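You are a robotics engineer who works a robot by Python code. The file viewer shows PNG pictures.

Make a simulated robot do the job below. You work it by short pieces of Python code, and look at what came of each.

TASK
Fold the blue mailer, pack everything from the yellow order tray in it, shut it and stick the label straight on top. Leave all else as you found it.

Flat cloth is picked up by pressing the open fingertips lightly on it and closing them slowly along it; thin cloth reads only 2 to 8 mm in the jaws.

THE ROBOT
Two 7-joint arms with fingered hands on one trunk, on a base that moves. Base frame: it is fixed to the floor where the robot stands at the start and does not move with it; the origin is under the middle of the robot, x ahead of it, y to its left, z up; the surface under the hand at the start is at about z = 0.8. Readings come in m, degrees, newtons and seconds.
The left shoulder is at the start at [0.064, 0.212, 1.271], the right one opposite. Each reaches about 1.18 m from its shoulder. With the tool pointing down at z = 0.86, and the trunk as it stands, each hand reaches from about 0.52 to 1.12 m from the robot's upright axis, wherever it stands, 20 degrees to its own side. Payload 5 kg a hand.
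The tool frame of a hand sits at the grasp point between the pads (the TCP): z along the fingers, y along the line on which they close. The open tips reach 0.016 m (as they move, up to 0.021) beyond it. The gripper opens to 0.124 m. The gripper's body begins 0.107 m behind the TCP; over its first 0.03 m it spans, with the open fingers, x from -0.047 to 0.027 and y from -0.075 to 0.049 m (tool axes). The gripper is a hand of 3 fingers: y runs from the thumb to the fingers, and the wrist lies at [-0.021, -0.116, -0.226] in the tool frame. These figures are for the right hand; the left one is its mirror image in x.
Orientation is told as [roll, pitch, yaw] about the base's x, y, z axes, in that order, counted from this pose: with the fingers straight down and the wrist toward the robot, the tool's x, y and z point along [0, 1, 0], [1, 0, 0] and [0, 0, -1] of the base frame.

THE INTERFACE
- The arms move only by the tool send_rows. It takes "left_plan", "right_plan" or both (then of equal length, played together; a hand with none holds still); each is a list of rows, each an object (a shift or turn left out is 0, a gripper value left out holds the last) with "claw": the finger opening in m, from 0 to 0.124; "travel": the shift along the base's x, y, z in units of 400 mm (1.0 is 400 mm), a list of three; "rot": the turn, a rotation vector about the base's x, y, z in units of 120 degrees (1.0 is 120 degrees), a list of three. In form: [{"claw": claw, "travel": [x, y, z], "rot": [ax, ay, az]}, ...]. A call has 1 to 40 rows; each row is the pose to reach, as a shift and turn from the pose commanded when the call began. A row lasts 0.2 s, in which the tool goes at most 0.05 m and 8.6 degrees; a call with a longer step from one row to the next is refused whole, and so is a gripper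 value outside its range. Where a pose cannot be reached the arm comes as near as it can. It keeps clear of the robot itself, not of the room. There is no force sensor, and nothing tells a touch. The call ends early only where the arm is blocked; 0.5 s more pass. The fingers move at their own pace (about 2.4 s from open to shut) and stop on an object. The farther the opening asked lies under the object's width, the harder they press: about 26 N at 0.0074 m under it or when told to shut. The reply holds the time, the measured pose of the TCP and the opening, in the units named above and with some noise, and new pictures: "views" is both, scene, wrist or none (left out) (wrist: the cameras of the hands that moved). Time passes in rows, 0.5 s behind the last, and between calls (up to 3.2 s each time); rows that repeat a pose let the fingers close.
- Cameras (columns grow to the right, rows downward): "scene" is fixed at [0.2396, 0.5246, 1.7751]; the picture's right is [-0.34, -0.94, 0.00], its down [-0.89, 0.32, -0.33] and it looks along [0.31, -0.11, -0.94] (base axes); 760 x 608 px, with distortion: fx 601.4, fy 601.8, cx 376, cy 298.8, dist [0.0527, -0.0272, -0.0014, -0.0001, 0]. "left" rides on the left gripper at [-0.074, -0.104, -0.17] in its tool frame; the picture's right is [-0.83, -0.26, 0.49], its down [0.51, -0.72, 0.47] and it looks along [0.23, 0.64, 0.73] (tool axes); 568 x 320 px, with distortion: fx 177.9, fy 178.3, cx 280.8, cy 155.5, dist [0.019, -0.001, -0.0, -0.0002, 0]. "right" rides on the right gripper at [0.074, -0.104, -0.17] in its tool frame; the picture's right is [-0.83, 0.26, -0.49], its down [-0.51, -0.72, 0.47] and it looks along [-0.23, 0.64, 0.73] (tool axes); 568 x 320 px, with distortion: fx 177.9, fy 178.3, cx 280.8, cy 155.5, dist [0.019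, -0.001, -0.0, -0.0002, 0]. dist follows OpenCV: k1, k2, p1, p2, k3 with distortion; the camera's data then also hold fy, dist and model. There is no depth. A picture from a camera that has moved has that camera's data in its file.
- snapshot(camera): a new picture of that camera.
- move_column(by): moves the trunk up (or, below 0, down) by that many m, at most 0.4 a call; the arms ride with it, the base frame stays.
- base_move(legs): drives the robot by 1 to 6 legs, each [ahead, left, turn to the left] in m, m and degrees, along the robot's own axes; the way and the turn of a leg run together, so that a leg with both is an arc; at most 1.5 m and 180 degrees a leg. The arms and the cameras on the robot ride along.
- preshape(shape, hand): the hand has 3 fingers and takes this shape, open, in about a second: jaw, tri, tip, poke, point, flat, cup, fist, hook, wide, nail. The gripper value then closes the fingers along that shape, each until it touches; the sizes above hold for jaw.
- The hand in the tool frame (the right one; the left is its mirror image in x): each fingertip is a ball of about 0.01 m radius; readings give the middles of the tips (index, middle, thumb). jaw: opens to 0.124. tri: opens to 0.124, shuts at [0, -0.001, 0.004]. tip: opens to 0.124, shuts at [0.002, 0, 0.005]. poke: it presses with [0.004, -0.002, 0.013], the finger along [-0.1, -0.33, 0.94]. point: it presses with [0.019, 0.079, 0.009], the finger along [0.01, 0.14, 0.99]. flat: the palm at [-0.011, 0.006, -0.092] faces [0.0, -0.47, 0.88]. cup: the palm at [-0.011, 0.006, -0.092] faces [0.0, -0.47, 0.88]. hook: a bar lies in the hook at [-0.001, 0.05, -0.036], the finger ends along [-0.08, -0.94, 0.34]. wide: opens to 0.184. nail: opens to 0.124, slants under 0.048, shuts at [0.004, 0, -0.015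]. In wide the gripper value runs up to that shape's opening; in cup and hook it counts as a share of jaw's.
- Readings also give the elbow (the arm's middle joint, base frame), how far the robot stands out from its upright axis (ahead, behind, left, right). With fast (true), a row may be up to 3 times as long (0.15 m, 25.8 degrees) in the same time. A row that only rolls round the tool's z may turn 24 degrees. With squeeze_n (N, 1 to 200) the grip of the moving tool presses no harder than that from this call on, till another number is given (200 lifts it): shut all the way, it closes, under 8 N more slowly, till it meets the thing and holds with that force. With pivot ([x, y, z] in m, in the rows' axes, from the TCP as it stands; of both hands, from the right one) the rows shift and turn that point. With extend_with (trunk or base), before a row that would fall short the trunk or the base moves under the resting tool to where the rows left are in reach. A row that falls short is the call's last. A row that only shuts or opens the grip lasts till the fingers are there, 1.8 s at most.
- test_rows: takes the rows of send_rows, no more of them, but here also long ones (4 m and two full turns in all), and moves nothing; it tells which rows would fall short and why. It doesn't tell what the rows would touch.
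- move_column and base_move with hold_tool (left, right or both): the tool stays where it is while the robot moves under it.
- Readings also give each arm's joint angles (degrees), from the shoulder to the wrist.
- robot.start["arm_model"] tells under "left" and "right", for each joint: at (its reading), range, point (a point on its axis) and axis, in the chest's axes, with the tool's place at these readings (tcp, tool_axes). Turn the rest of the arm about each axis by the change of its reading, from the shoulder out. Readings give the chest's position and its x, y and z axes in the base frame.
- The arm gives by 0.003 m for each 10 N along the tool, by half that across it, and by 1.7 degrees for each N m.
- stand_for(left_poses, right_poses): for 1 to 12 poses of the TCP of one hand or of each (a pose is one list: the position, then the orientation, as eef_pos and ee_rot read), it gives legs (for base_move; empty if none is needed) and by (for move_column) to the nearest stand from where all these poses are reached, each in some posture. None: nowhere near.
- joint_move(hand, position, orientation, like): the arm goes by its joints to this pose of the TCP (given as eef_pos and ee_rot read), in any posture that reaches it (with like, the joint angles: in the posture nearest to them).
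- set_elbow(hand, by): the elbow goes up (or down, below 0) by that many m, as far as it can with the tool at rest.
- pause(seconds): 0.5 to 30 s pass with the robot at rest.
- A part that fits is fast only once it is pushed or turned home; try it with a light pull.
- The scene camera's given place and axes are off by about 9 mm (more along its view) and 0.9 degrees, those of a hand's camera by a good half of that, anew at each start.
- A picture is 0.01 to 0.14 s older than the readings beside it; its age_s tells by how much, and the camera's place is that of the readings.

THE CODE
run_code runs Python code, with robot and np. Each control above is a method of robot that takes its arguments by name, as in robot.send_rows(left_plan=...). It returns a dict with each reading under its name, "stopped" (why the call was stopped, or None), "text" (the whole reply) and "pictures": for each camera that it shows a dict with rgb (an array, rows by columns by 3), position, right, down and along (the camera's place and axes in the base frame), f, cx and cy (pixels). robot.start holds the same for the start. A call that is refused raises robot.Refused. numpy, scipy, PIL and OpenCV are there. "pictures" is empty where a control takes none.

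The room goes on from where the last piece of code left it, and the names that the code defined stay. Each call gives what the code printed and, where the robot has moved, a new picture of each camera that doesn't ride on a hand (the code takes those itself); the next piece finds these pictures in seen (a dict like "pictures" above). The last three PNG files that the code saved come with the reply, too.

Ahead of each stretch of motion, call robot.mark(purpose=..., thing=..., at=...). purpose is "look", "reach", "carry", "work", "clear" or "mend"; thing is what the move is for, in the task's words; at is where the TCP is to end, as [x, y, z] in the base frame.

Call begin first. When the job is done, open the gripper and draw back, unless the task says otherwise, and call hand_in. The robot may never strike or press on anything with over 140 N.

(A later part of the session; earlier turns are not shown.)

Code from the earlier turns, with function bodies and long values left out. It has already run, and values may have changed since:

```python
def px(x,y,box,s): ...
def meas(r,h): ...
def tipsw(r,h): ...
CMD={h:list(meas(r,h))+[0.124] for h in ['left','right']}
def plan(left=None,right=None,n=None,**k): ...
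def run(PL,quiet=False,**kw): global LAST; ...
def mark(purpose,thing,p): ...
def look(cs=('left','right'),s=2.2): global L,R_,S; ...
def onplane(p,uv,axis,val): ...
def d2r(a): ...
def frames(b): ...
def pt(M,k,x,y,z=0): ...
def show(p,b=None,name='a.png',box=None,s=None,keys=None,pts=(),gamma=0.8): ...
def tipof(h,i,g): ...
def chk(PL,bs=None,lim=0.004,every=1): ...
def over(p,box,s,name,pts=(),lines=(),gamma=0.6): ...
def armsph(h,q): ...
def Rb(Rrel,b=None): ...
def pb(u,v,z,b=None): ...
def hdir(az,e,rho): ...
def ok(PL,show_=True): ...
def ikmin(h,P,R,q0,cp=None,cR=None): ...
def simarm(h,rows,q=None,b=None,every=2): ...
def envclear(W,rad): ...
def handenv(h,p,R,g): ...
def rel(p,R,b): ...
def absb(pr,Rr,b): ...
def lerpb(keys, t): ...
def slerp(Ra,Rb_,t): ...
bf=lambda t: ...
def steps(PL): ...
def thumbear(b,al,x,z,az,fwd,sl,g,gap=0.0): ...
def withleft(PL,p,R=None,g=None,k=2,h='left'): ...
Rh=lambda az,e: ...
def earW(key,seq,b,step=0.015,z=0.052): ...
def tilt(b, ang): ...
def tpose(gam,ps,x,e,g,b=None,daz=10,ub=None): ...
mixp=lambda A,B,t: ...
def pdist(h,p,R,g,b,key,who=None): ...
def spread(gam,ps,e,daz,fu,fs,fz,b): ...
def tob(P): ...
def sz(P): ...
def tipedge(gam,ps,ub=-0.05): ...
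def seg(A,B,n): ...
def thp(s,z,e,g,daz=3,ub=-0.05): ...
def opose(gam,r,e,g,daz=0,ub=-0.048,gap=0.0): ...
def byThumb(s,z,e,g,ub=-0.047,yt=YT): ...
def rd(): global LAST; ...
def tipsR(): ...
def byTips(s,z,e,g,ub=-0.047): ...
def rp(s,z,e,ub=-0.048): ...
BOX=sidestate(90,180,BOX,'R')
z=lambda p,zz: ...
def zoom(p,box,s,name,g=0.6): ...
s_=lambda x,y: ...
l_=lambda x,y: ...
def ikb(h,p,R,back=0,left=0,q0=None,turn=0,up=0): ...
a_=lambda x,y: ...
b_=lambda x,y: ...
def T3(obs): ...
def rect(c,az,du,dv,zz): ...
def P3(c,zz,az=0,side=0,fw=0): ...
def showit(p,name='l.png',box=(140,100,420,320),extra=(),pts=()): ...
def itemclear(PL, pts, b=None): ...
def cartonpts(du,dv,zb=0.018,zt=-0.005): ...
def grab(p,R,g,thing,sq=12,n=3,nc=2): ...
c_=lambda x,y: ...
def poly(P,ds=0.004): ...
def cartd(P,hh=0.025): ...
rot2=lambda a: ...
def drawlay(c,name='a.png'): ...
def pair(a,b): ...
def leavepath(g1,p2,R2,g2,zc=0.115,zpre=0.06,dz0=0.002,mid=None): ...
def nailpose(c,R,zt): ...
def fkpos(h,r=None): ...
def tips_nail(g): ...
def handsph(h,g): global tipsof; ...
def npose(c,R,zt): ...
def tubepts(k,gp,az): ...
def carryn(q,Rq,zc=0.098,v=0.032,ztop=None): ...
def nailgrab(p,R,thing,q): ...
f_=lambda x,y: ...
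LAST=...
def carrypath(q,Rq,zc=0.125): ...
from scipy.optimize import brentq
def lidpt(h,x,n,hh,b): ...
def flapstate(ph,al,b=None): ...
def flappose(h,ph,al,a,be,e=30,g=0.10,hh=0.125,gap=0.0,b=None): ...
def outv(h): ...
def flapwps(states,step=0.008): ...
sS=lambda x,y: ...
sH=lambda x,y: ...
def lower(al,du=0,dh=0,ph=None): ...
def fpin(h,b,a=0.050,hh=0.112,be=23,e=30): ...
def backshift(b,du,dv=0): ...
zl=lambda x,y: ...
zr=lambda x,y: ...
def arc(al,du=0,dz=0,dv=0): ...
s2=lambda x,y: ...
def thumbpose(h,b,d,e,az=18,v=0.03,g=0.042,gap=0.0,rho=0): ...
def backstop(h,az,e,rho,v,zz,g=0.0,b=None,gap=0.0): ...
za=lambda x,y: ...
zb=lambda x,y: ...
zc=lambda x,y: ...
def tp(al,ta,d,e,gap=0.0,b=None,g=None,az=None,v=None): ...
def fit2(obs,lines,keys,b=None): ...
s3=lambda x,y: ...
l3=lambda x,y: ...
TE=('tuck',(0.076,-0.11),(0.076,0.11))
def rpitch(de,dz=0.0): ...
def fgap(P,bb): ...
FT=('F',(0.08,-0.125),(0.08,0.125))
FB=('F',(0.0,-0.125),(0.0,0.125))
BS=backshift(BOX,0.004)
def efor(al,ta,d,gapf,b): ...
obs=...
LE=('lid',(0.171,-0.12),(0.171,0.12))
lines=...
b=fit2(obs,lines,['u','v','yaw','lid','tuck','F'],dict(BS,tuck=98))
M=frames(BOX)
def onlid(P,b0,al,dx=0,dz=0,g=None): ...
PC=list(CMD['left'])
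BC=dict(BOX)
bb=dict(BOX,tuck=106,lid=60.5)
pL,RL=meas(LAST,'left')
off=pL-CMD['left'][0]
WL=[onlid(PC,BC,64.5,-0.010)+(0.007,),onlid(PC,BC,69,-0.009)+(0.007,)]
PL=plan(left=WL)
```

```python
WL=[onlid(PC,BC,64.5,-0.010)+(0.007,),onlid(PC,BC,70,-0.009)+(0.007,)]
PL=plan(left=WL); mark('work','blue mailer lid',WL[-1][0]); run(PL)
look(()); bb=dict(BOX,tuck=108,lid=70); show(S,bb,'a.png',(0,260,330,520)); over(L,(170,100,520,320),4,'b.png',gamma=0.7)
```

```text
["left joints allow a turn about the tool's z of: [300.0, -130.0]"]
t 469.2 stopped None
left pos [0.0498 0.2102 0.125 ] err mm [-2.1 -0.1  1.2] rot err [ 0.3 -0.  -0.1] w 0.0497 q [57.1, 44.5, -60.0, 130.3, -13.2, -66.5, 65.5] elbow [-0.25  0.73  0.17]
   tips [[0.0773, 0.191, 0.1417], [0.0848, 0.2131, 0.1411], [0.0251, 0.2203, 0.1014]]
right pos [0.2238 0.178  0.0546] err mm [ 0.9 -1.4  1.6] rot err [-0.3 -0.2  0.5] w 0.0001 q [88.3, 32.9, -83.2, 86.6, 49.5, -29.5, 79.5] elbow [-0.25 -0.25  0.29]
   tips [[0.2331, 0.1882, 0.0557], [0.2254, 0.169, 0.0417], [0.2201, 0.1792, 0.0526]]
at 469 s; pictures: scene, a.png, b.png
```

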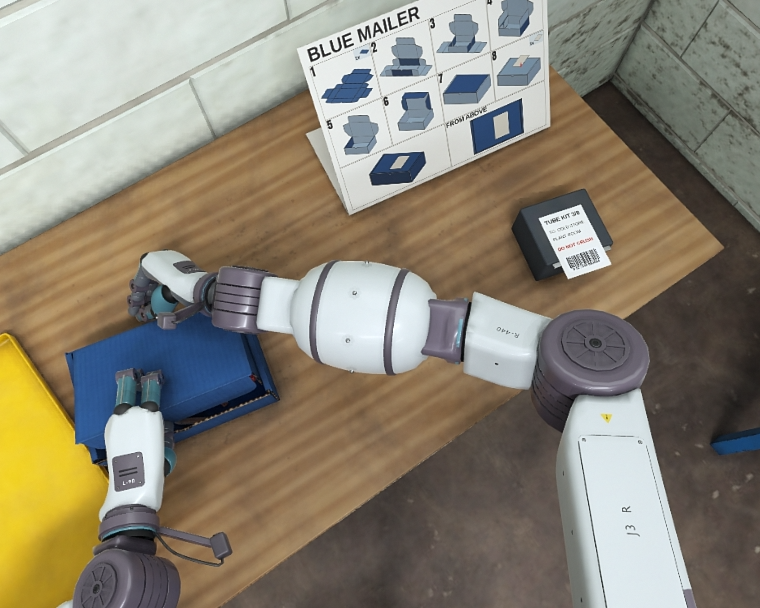

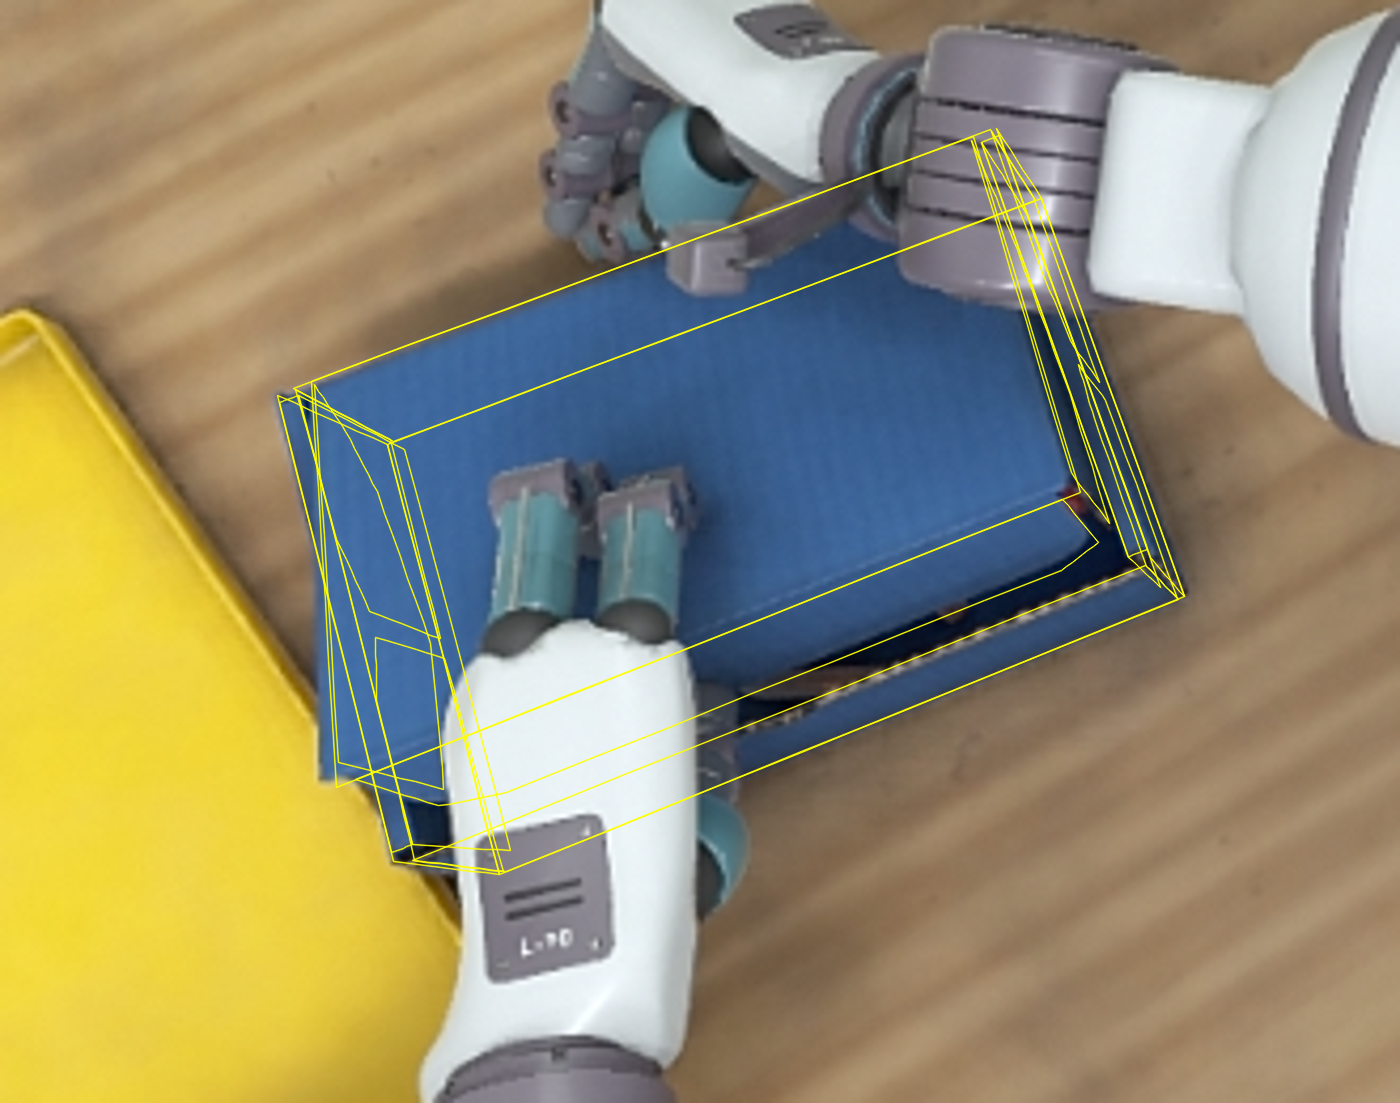

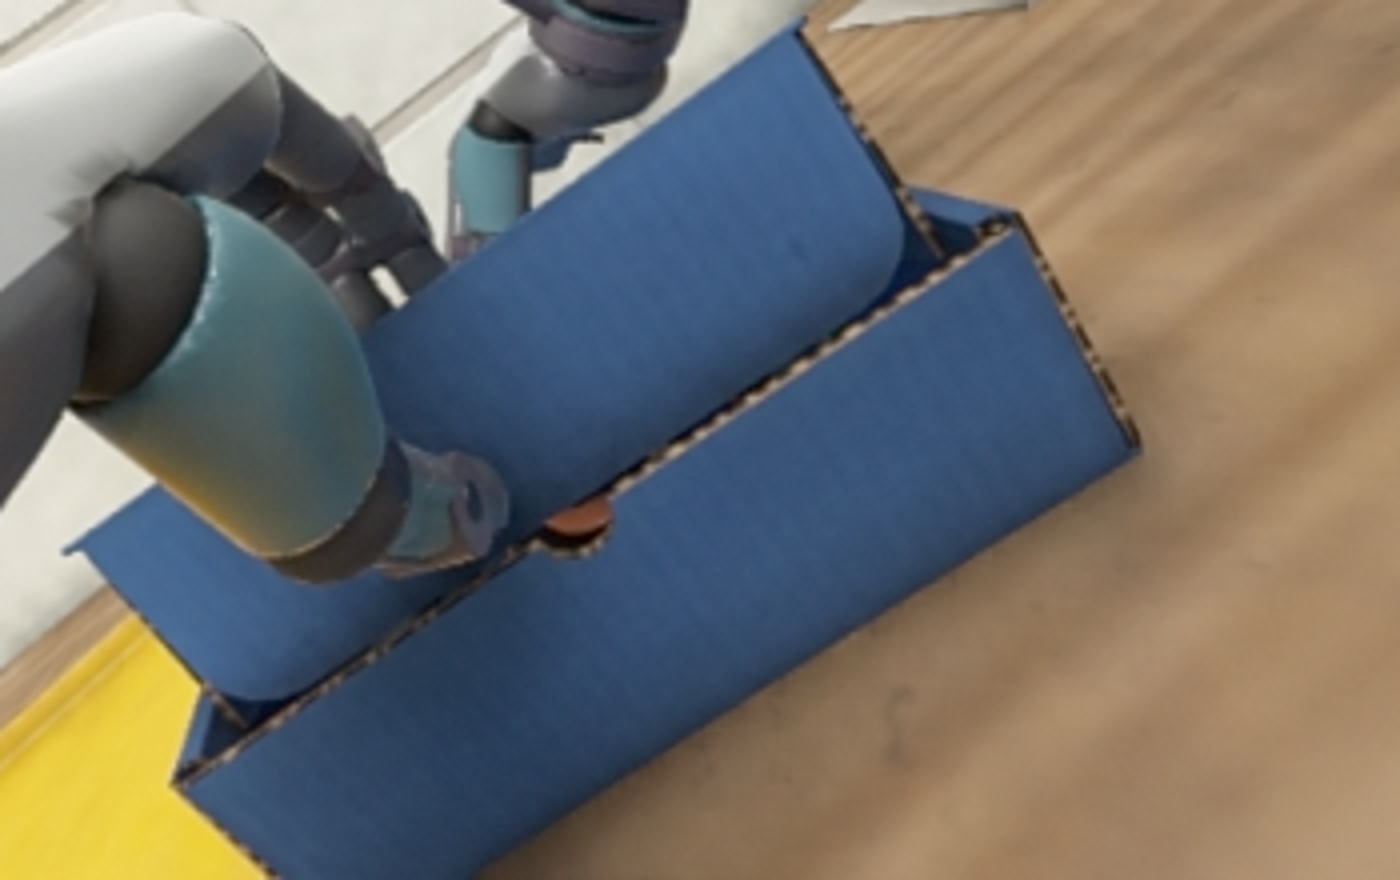

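```python
l4=lambda x,y:px(x,y,(170,100,520,320),4)
obs=[(S,('lid',0.171,-0.123),s3(1072,485)),(S,('lid',0.171,0.123),s3(320,779)),(S,('oL',0.081,-0.087),s3(276,395)),(S,('oR',0.081,-0.087),s3(1158,556)),(S,('oL',0.081,0.087),s3(392,862)),(L,('oL',0.081,0.087),l4(175,782)),(L,('oR',0.081,-0.087),l4(1018,213)),(L,('base',-0.087,-0.132),l4(1140,450)),(L,('lid',0.171,-0.123),l4(803,20)),(L,('lid',0.171,0.123),l4(65,550))]
lines=[(S,*TE,s3(1000,575)),(S,*TE,s3(800,662)),(L,*TE,l4(700,422)),(L,*FT,l4(850,332)),(L,*FT,l4(380,650)),(L,*FB,l4(900,600)),(S,*FT,s3(900,665))]
b=fit2(obs,lines,['u','v','yaw','lid','tuck','F'],dict(BOX,tuck=110,lid=68)); BOX.update(b); M=frames(BOX)
print(tob(pt(M,'tuck',0.077,0)))
TL=((tipsw(LAST,'left')-M['lid'][:3,3])@M['lid'][:3,:3]); print(TL.round(4))
def lidpress(al,e,g=0.052,hh=0.13,v=0.008,az=5,gap=0.0,b=None):
    bb=dict(BOX if b is None else b,lid=al); R=Rb(hdir(-az,e,0),bb); M=frames(bb)
    T=np.array([R@tipof('left',i,g) for i in range(2)]); nrm=M['lid'][:3,2]; c=T.mean(0); lowest=max((t-c)@nrm for t in T)
    return pt(M,'lid',hh,v,-(0.0115+gap+lowest))-c,R,g
e0=np.degrees(np.arcsin(-CMD['left'][1][2,2])); print(e0)
print(lidpress(b['lid'],e0,hh=TL[:2,0].mean(),v=TL[:2,1].mean(),az=9)[0]-meas(LAST,'left')[0])
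HH0=TL[:2,0].mean(); V0=TL[:2,1].mean()
st=[(71.5,62,8),(77,70,6),(84,77,4),(89,81,3)]
WL=[lidpress(al,e,hh=HH0,v=V0,az=az,gap=-0.001)+(0.008,) for al,e,az in st]
PL=plan(left=WL); print(len(PL['left']),ok(PL)); chk(PL,lambda t:dict(BOX,lid=70+19*t,tuck=103-15*t),lim=0.012); simarm('left',PL['left'])
```

```text
{'u': 0.1029, 'v': 0.185, 'yaw': -11.4, 'lid': 67.2, 'tuck': 110.7, 'F': 89.2} res [1.8 0.6 0.8 2.6 0.3 0.9 1.4 0.7 2.5 1.4 0.8 0.5 0.4 0.5 0.5 0.6 1. ]
[-7.25658958e-02 -8.00323967e-19  7.22988761e-02]
[[ 0.129   0.0008 -0.0101]
 [ 0.126   0.0239 -0.0108]
 [ 0.1651  0.0192  0.0496]]
54.75249662611246
[ 0.00065829 -0.00043865  0.00104708]
every row is in reach
5 True
0 {'left': {'F': ('thumb', 8), 'lid': ('index', -3), 'tuck': ('thumb', 2)}}
1 {'left': {'F': ('thumb', 9), 'lid': ('index', -2), 'tuck': ('thumb', 7)}}
2 {'left': {'F': ('thumb', 10), 'lid': ('index', -2), 'tuck': ('thumb', 11)}}
3 {'left': {'F': ('thumb', 11), 'lid': ('middle', -1)}}
4 {'left': {'F': ('thumb', 11), 'lid': ('middle', -1)}}
0 [0.045 0.211 0.121] [ 59  44 -59 130  -5 -71  64] 0.0 0.0 el [-0.24  0.72  0.18] env 97 box 197
2 [0.036 0.211 0.109] [ 63  41 -58 129   8 -81  62] 0.0 0.0 el [-0.22  0.7   0.18] env 91 box 183
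4 [0.031 0.21  0.094] [ 64  39 -58 126  16 -87  61] 0.0 0.0 el [-0.21  0.68  0.18] env 86 box 168
at 471 s; pictures: scene
```

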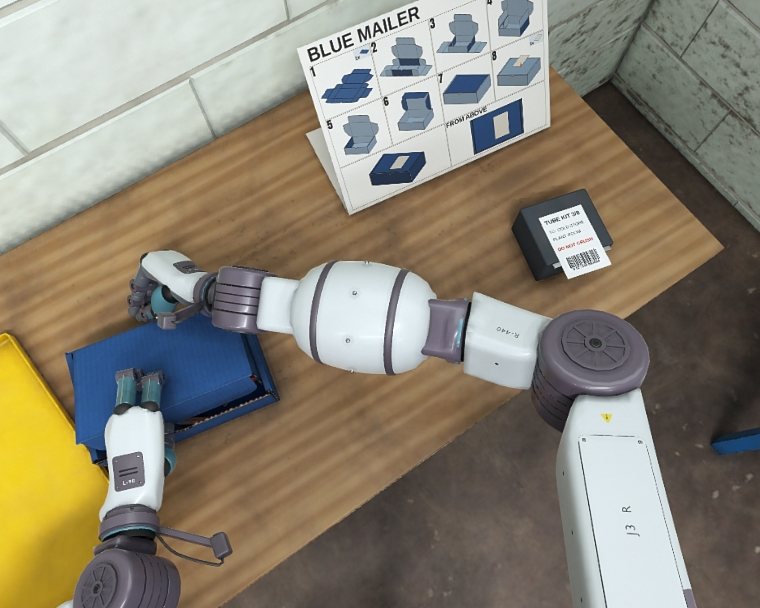

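```python
PL=plan(left=WL,n=8); mark('work','blue mailer lid',WL[-1][0]); run(PL)
look(()); bb=dict(BOX,tuck=90,lid=88); show(S,bb,'a.png',(0,260,330,520),keys=['lid']); over(L,(170,100,520,320),4,'b.png',gamma=0.7); over(R_,(0,100,568,320),2.46,'c.png',gamma=0.7)
```

```text
["left joints allow a turn about the tool's z of: [250.0, -40.0]"]
t 473.3 stopped None
left pos [0.03   0.21   0.0942] err mm [-1.  -0.5 -0.1] rot err [ 0.2 -0.4 -0.2] w 0.0516 q [63.7, 38.3, -57.1, 126.7, 15.0, -86.8, 60.3] elbow [-0.21  0.68  0.18]
   tips [[0.0621, 0.1919, 0.0945], [0.0678, 0.2153, 0.0963], [-0.0054, 0.2191, 0.0847]]
right pos [0.2238 0.1786 0.0522] err mm [ 0.9 -0.7 -0.8] rot err [-0.2 -0.3  0.5] w 0.0001 q [87.9, 32.9, -83.0, 86.7, 48.8, -29.5, 79.9] elbow [-0.25 -0.25  0.29]
   tips [[0.2331, 0.1888, 0.0533], [0.2253, 0.1697, 0.0392], [0.22, 0.1799, 0.0502]]
at 473 s; pictures: scene, a.png, b.png, c.png
```

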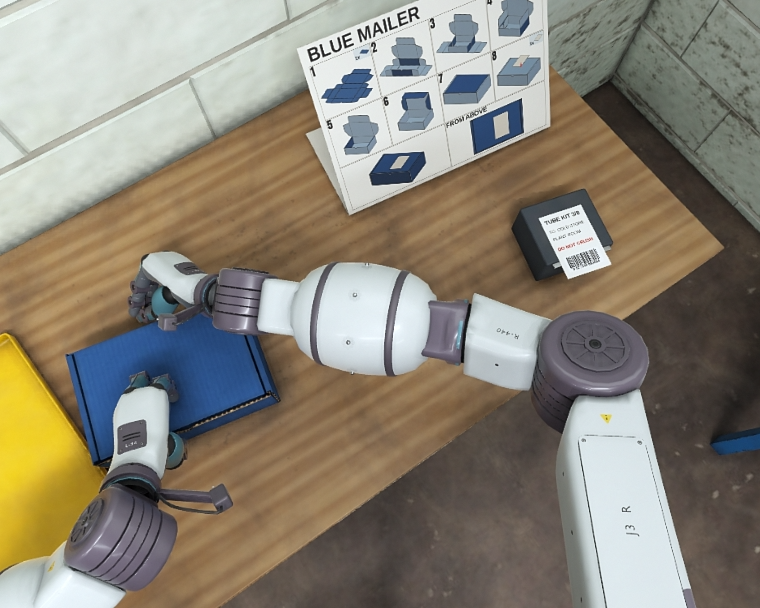

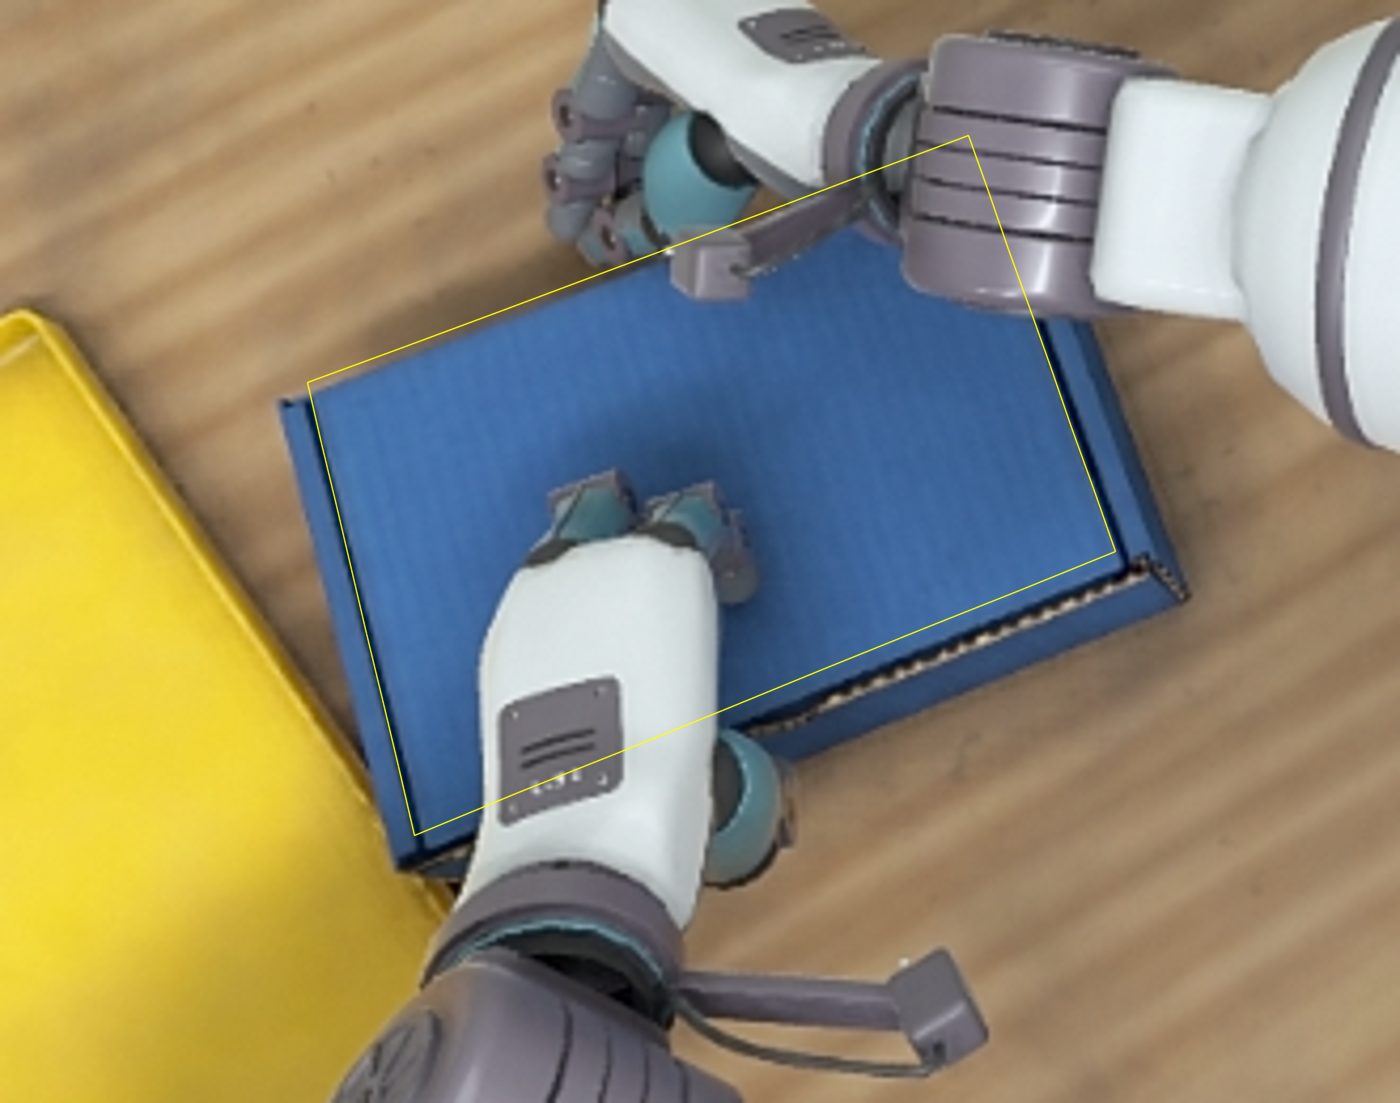

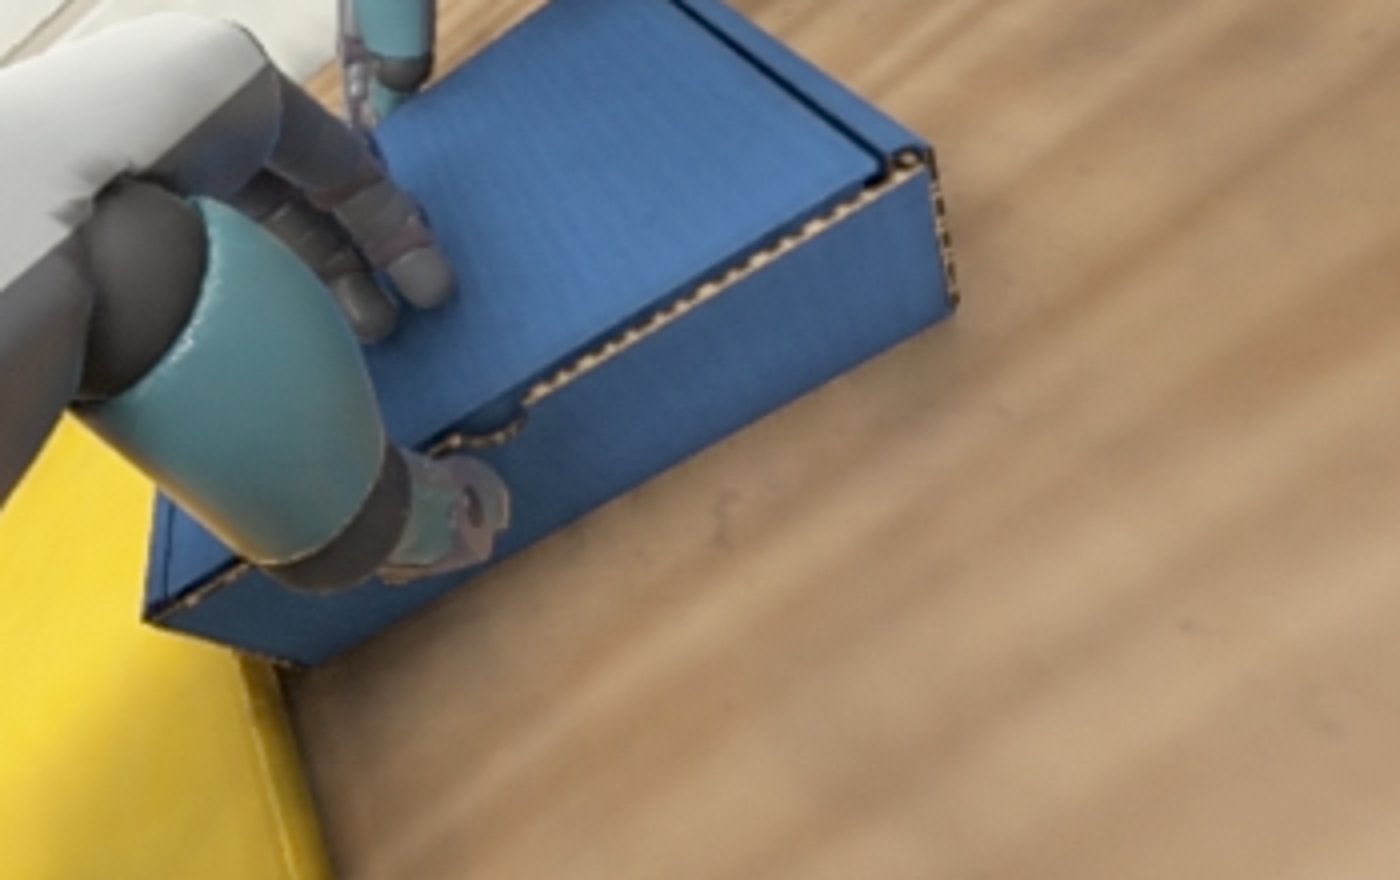

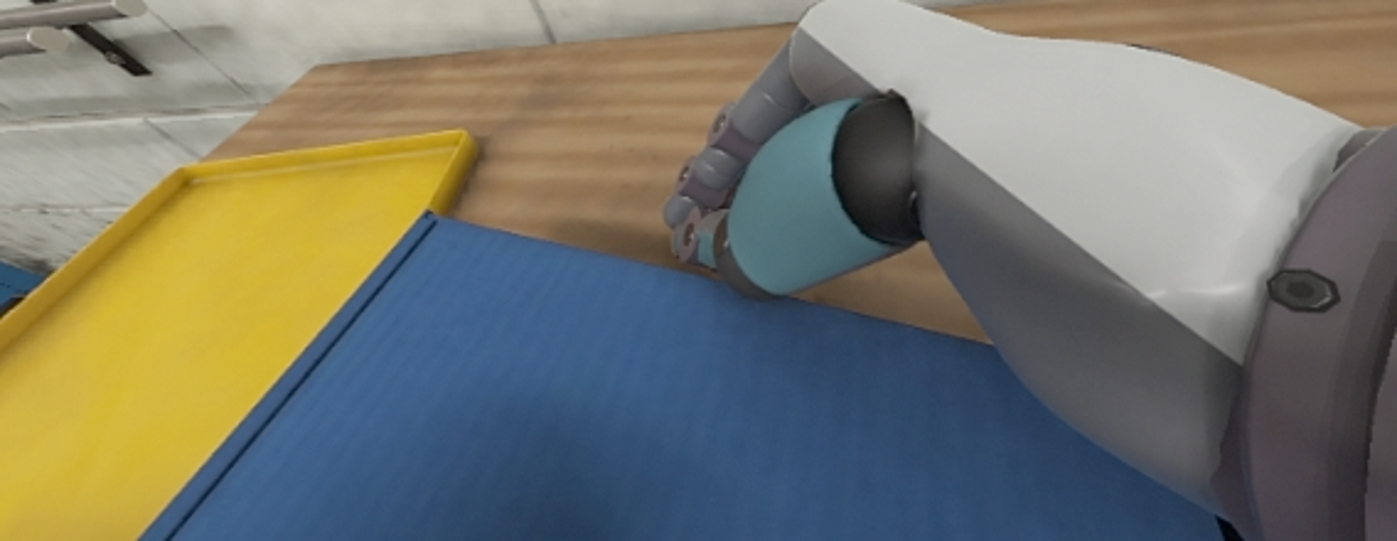

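```python
over(S,(495,175,630,295),10,'a.png',gamma=0.7); over(S,(350,20,560,200),6.5,'b.png',gamma=0.8)
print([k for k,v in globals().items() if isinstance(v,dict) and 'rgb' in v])
```

```text
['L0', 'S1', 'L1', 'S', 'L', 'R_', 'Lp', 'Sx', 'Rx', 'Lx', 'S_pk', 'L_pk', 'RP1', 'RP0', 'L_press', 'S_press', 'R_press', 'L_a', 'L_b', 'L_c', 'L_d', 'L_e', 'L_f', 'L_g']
at 473 s; pictures: a.png, b.png
```

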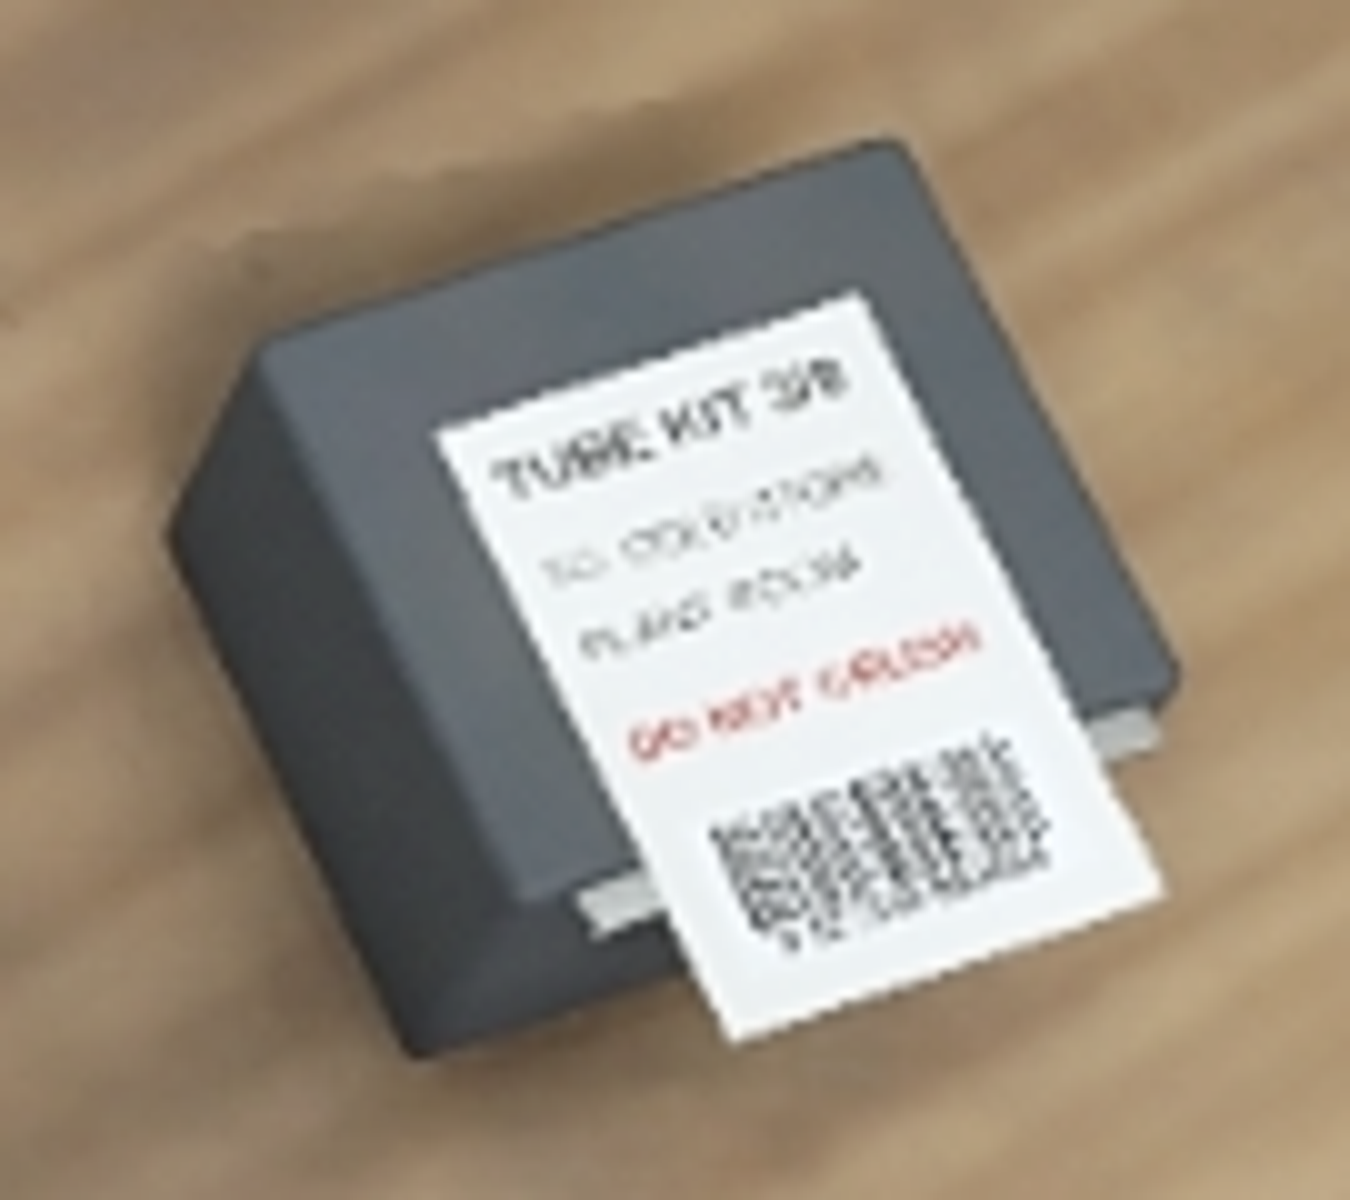

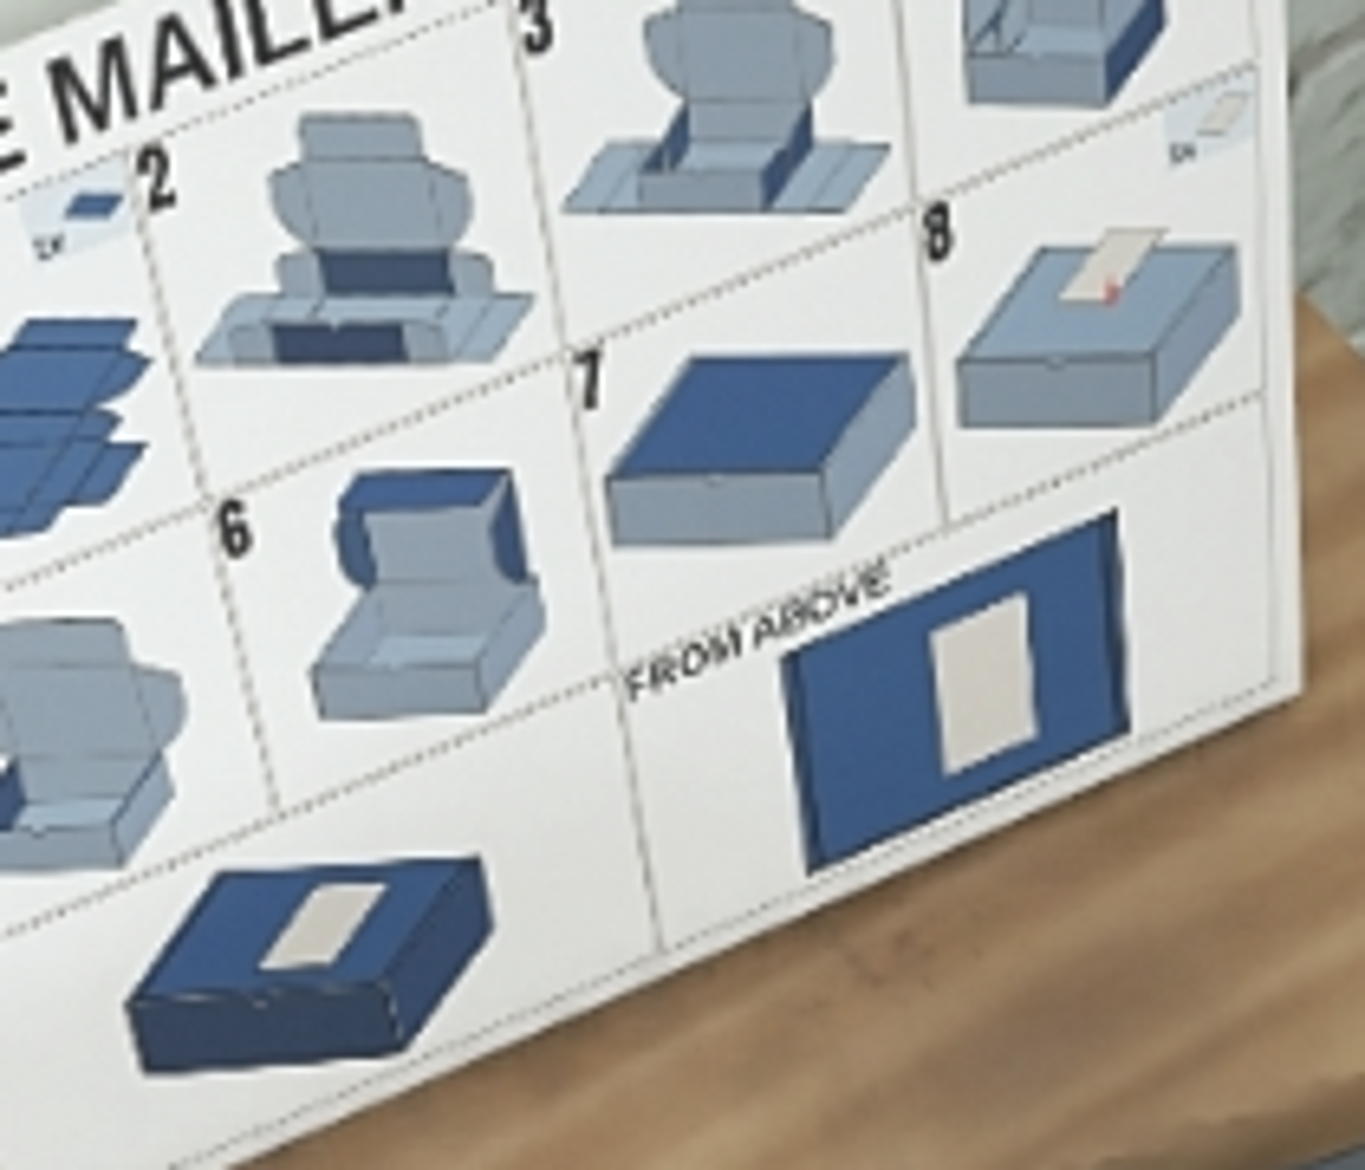

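```python
c=CMD['left']; PL=plan(left=[(c[0]-[0,0,0.004],c[1],c[2],0.002)]); mark('work','blue mailer lid',PL['left'][-1][0]); run(PL)
look(())
zd=lambda x,y:px(x,y,(495,175,630,295),10)
LBuv=[zd(432,432),zd(860,290),zd(1168,893),zd(730,1046)]
LB=np.array([onplane(S,uv,2,0.077) for uv in LBuv]); print(LB.round(4)); print([round(np.linalg.norm(LB[i]-LB[(i+1)%4]),4) for i in range(4)])
d=(LB[0]+LB[1]-LB[2]-LB[3])/2; print('az',np.degrees(np.arctan2(d[1],d[0])))
print([onplane(S,zd(*uv),2,0.076).round(4) for uv in [(597,935),(1160,742),(520,900),(1185,690)]], onplane(S,zd(420,1060),2,0).round(4))
over(L,(170,100,520,320),4,'b.png',gamma=0.7)
```

```text
["left joints allow a turn about the tool's z of: [250.0, -40.0]"]
t 474.2 stopped None
left pos [0.0301 0.2094 0.0904] err mm [-0.8 -1.   0.1] rot err [ 0.2 -0.4 -0.2] w 0.0505 q [63.9, 38.5, -57.8, 126.5, 14.8, -86.5, 60.8] elbow [-0.21  0.69  0.18]
   tips [[0.0635, 0.1919, 0.0915], [0.0678, 0.2166, 0.0906], [-0.0053, 0.2185, 0.0809]]
right pos [0.2237 0.1788 0.0524] err mm [ 0.8 -0.6 -0.6] rot err [-0.3 -0.4  0.5] w 0.0001 q [87.9, 32.9, -83.0, 86.7, 48.8, -29.4, 79.8] elbow [-0.25 -0.25  0.29]
   tips [[0.233, 0.1889, 0.0535], [0.2253, 0.1698, 0.0394], [0.22, 0.18, 0.0504]]
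[[-0.0077 -0.4436  0.077 ]
 [-0.0272 -0.5189  0.077 ]
 [-0.1383 -0.4888  0.077 ]
 [-0.1195 -0.4139  0.077 ]]
[np.float64(0.0777), np.float64(0.1152), np.float64(0.0772), np.float64(0.1156)]
az -15.015932672324373
[array([-0.0926, -0.4092,  0.076 ]), array([-0.1174, -0.5059,  0.076 ]), array([-0.0809, -0.4028,  0.076 ]), array([-0.1126, -0.5154,  0.076 ])] [-0.0815 -0.4065  0.    ]
at 474 s; pictures: scene, b.png
```

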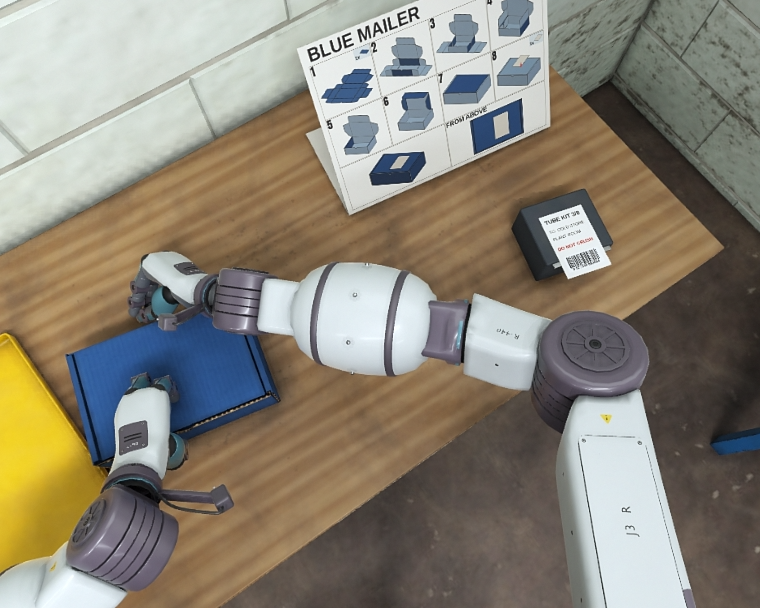

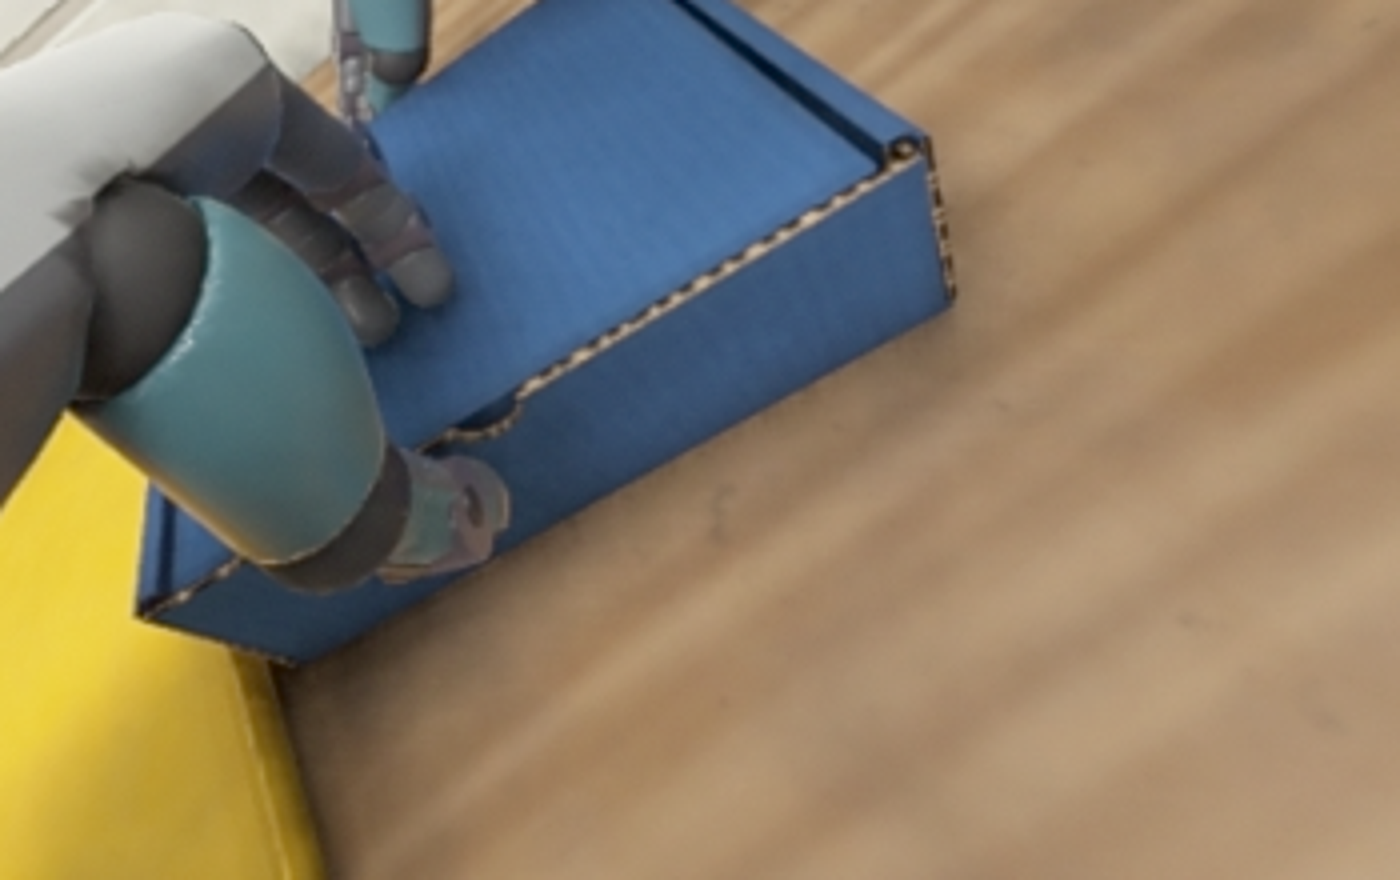

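```python
BOX.update(lid=91,tuck=88,u=0.1008,v=0.1853,F=89.5)
LAZ=-14.5; ax=np.array([np.cos(d2r(LAZ)),np.sin(d2r(LAZ)),0]); LN=(LB[2]+LB[3])/2
def pick(e=15,back=0.0,g=0.03,dz=0): 
    R=hdir(LAZ,e,0); return LN+ax*(0.012-back)+[0,0,dz]-R@np.array([0,0,0.004]),R,g
def place(e=28,dz=0.0,g=0.0):
    R=Rb(hdir(0,e,0)); return pb(-0.043,0,0.0823+0.027+dz)-R@np.array([0,0,0.004]),R,g
qR=np.array(LAST['right_joint angles'])
for nm_,P in [('pick15',pick(15)),('pick22',pick(22)),('place28',place(28)),('place35',place(35))]:
    for q0 in [qR,[40,20,-30,90,0,-40,0],[40,20,-30,90,60,-40,-60],[40,20,-30,90,-60,-40,60],[60,40,-60,90,-60,40,100],[60,40,-60,90,80,40,-60]]:
        q,er,err,el=ikmin('right',P[0],P[1],q0); A,ra=armsph('right',q)
        print(nm_,q.round(0),round(er,4),round(err,1),el.round(2),round(envclear(A,ra).min()*1000),handenv('right',*P))
```

```text
pick15 [  71.   83. -105.   96.  -82.  -82.  165.] 0.0 0.0 [-0.6  -0.43  0.4 ] 157 ('thumb', -13)
pick15 [ 19.  81. -46.  96. -88. -74. 164.] 0.0 0.0 [-0.65 -0.42  0.37] 161 ('thumb', -13)
pick15 [-4. 48. 11. 96. 52. 39. -2.] 0.0 0.0 [-0.77 -0.29  0.18] 169 ('thumb', -13)
pick15 [ 13.  80. -39.  96. -90. -72. 164.] 0.0 0.0 [-0.66 -0.42  0.36] 162 ('thumb', -13)
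pick15 [ 15.  13.  41.  96. -44.  36.  69.] 0.0 0.0 [-0.66 -0.08  0.01] 149 ('thumb', -13)
pick15 [ 39.  83. -70.  96.  95.  78. -16.] 0.0 0.0 [-0.63 -0.43  0.38] 159 ('thumb', -13)
pick22 [  71.   86. -102.  100.  -80.  -73.  163.] 0.0 0.0 [-0.62 -0.44  0.42] 176 ('thumb', -12)
pick22 [ 18.  85. -46. 100. -83. -69. 163.] 0.0 0.0 [-0.65 -0.43  0.4 ] 178 ('thumb', -12)
pick22 [ -7.  48.  15. 100.  55.  29.  -5.] 0.0 0.0 [-0.78 -0.3   0.19] 183 ('thumb', -12)
pick22 [ 16.  85. -43. 100. -83. -68. 163.] 0.0 0.0 [-0.65 -0.43  0.4 ] 178 ('thumb', -12)
pick22 [ 11.  17.  38. 100. -51.  28.  79.] 0.0 0.0 [-0.69 -0.11  0.03] 163 ('thumb', -12)
pick22 [ 42.  86. -72. 100.  99.  71. -17.] 0.0 0.0 [-0.63 -0.43  0.41] 177 ('thumb', -12)
place28 [ 74.  28. -96. 115. -51. -94.  95.] 0.0 0.0 [-0.29 -0.2   0.18] 62 ('cam', 44)
place28 [ 26.   8. -41. 115. -75. -45.  70.] 0.0 0.0 [-0.55 -0.01 -0.01] 45 ('cam', 44)
place28 [  9. -22. -17. 115. -79.  -9.  52.] 0.0001 0.1 [-0.63  0.24  0.04] 66 ('cam', 44)
place28 [ 27.   9. -42. 115. -74. -47.  71.] 0.0 0.0 [-0.55 -0.02 -0.  ] 44 ('cam', 44)
place28 [ 23.   5. -38. 115. -76. -41.  69.] 0.0 0.0 [-0.57  0.02 -0.01] 47 ('cam', 44)
place28 [  44.   22.  -61.  115.  114.   67. -100.] 0.0 0.0 [-0.45 -0.14  0.05] 36 ('cam', 44)
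place35 [ 75.  28. -94. 117. -43. -93.  93.] 0.0 0.0 [-0.28 -0.21  0.19] 85 ('cam', 68)
place35 [ 11. -22. -18. 117. -50. -18.  22.] 0.0 0.0 [-0.62  0.24  0.04] 81 ('cam', 68)
place35 [ 11. -22. -18. 117. -50. -18.  22.] 0.0 0.0 [-0.62  0.24  0.04] 81 ('cam', 68)
place35 [ 28.   8. -41. 117. -62. -50.  59.] 0.0 0.0 [-0.54 -0.01 -0.  ] 58 ('cam', 68)
place35 [ 28.   9. -42. 117. -62. -51.  60.] 0.0 0.0 [-0.54 -0.02 -0.  ] 57 ('cam', 68)
place35 [  47.   23.  -63.  117.  125.   72. -105.] 0.0 0.0 [-0.42 -0.15  0.06] 52 ('cam', 68)
at 474 s; pictures: none, as the robot has not moved
```

```python
for zz in [-0.8,-0.6,-0.3,0,0.3]: print(zz,onplane(S,(712,445),2,zz).round(2))
print('table corner',onplane(S,(722,246),2,0).round(3))
def lpress(u,v,zz,az,e,rho=0,g=0.0):
    R=Rb(hdir(az,e,rho)); C,rad,nm=handsph('left',g); Wc=C@R.T; i=(Wc[:,2]-rad).argmin()
    return pb(u,v,zz)-Wc[i]+[0,0,rad[i]],R,g
PP=place(30); C2,r2,n2=handsph('right',0.0); q,_,_,_=ikmin('right',PP[0],PP[1],[44,22,-61,115,114,67,-100]); A2,ra2=armsph('right',q); W2=np.r_[C2@PP[1].T+PP[0],A2]; r2=np.r_[r2,ra2]
for az in [-30,-45,-60,-75]:
  for e in [55,70,80]:
    P=lpress(0.03,0,0.09,az,e); q,er,err,el=ikmin('left',P[0],P[1],LAST['left_joint angles']); C,rad,nm=handsph('left',0.0); A,ra=armsph('left',q)
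    D=np.linalg.norm(np.r_[C@P[1].T+P[0],A][:,None]-W2[None],axis=2)-np.r_[rad,ra][:,None]-r2[None]; i,j=np.unravel_index(D.argmin(),D.shape)
    print(az,e,q.round(0),round(er,4),el.round(2),(list(nm)+['arm']*9)[i],(list(n2)+['arm']*9)[j],round(D.min()*1000))
```

```text
-0.8 [-0.62 -0.86 -0.8 ]
-0.6 [-0.58 -0.76 -0.6 ]
-0.3 [-0.52 -0.61 -0.3 ]
0 [-0.45 -0.46  0.  ]
0.3 [-0.38 -0.31  0.3 ]
table corner [-0.212 -0.715  0.   ]
-30 55 [ 65.  46. -59. 113.  10. -34.  50.] 0.0 [-0.22  0.73  0.21] cam palm -3
-30 70 [ 71.  42. -59. 111.  32. -49.  35.] 0.0 [-0.19  0.71  0.23] thumb index 15
-30 80 [ 73.  38. -56. 108.  40. -61.  28.] 0.0 [-0.17  0.68  0.22] thumb index 23
-45 55 [ 82.  51. -79. 108.  26. -14.  43.] 0.0 [-0.18  0.76  0.3 ] thumb index 18
-45 70 [ 71.  43. -57. 106.  55. -42.   8.] 0.0 [-0.19  0.71  0.23] thumb index 24
-45 80 [ 72.  38. -52. 104.  56. -57.   5.] 0.0 [-0.17  0.67  0.22] thumb index 28
-60 55 [ 50.  27. -23. 100.  80. -52. -43.] 0.0 [-0.27  0.63  0.09] thumb index 30
-60 70 [ 62.  34. -38. 100.  72. -56. -26.] 0.0 [-0.21  0.66  0.16] thumb index 32
-60 80 [ 68.  33. -43.  98.  68. -64. -20.] 0.0 [-0.18  0.64  0.19] thumb index 34
-75 55 [ 53.  18. -14.  90.  86. -74. -58.] 0.0 [-0.25  0.55  0.08] thumb index 41
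-75 70 [ 61.  25. -27.  92.  80. -73. -47.] 0.0 [-0.2   0.59  0.13] thumb index 40
-75 80 [ 66.  27. -35.  92.  76. -76. -40.] 0.0 [-0.17  0.6   0.17] thumb index 41
at 474 s; pictures: none, as the robot has not moved
```

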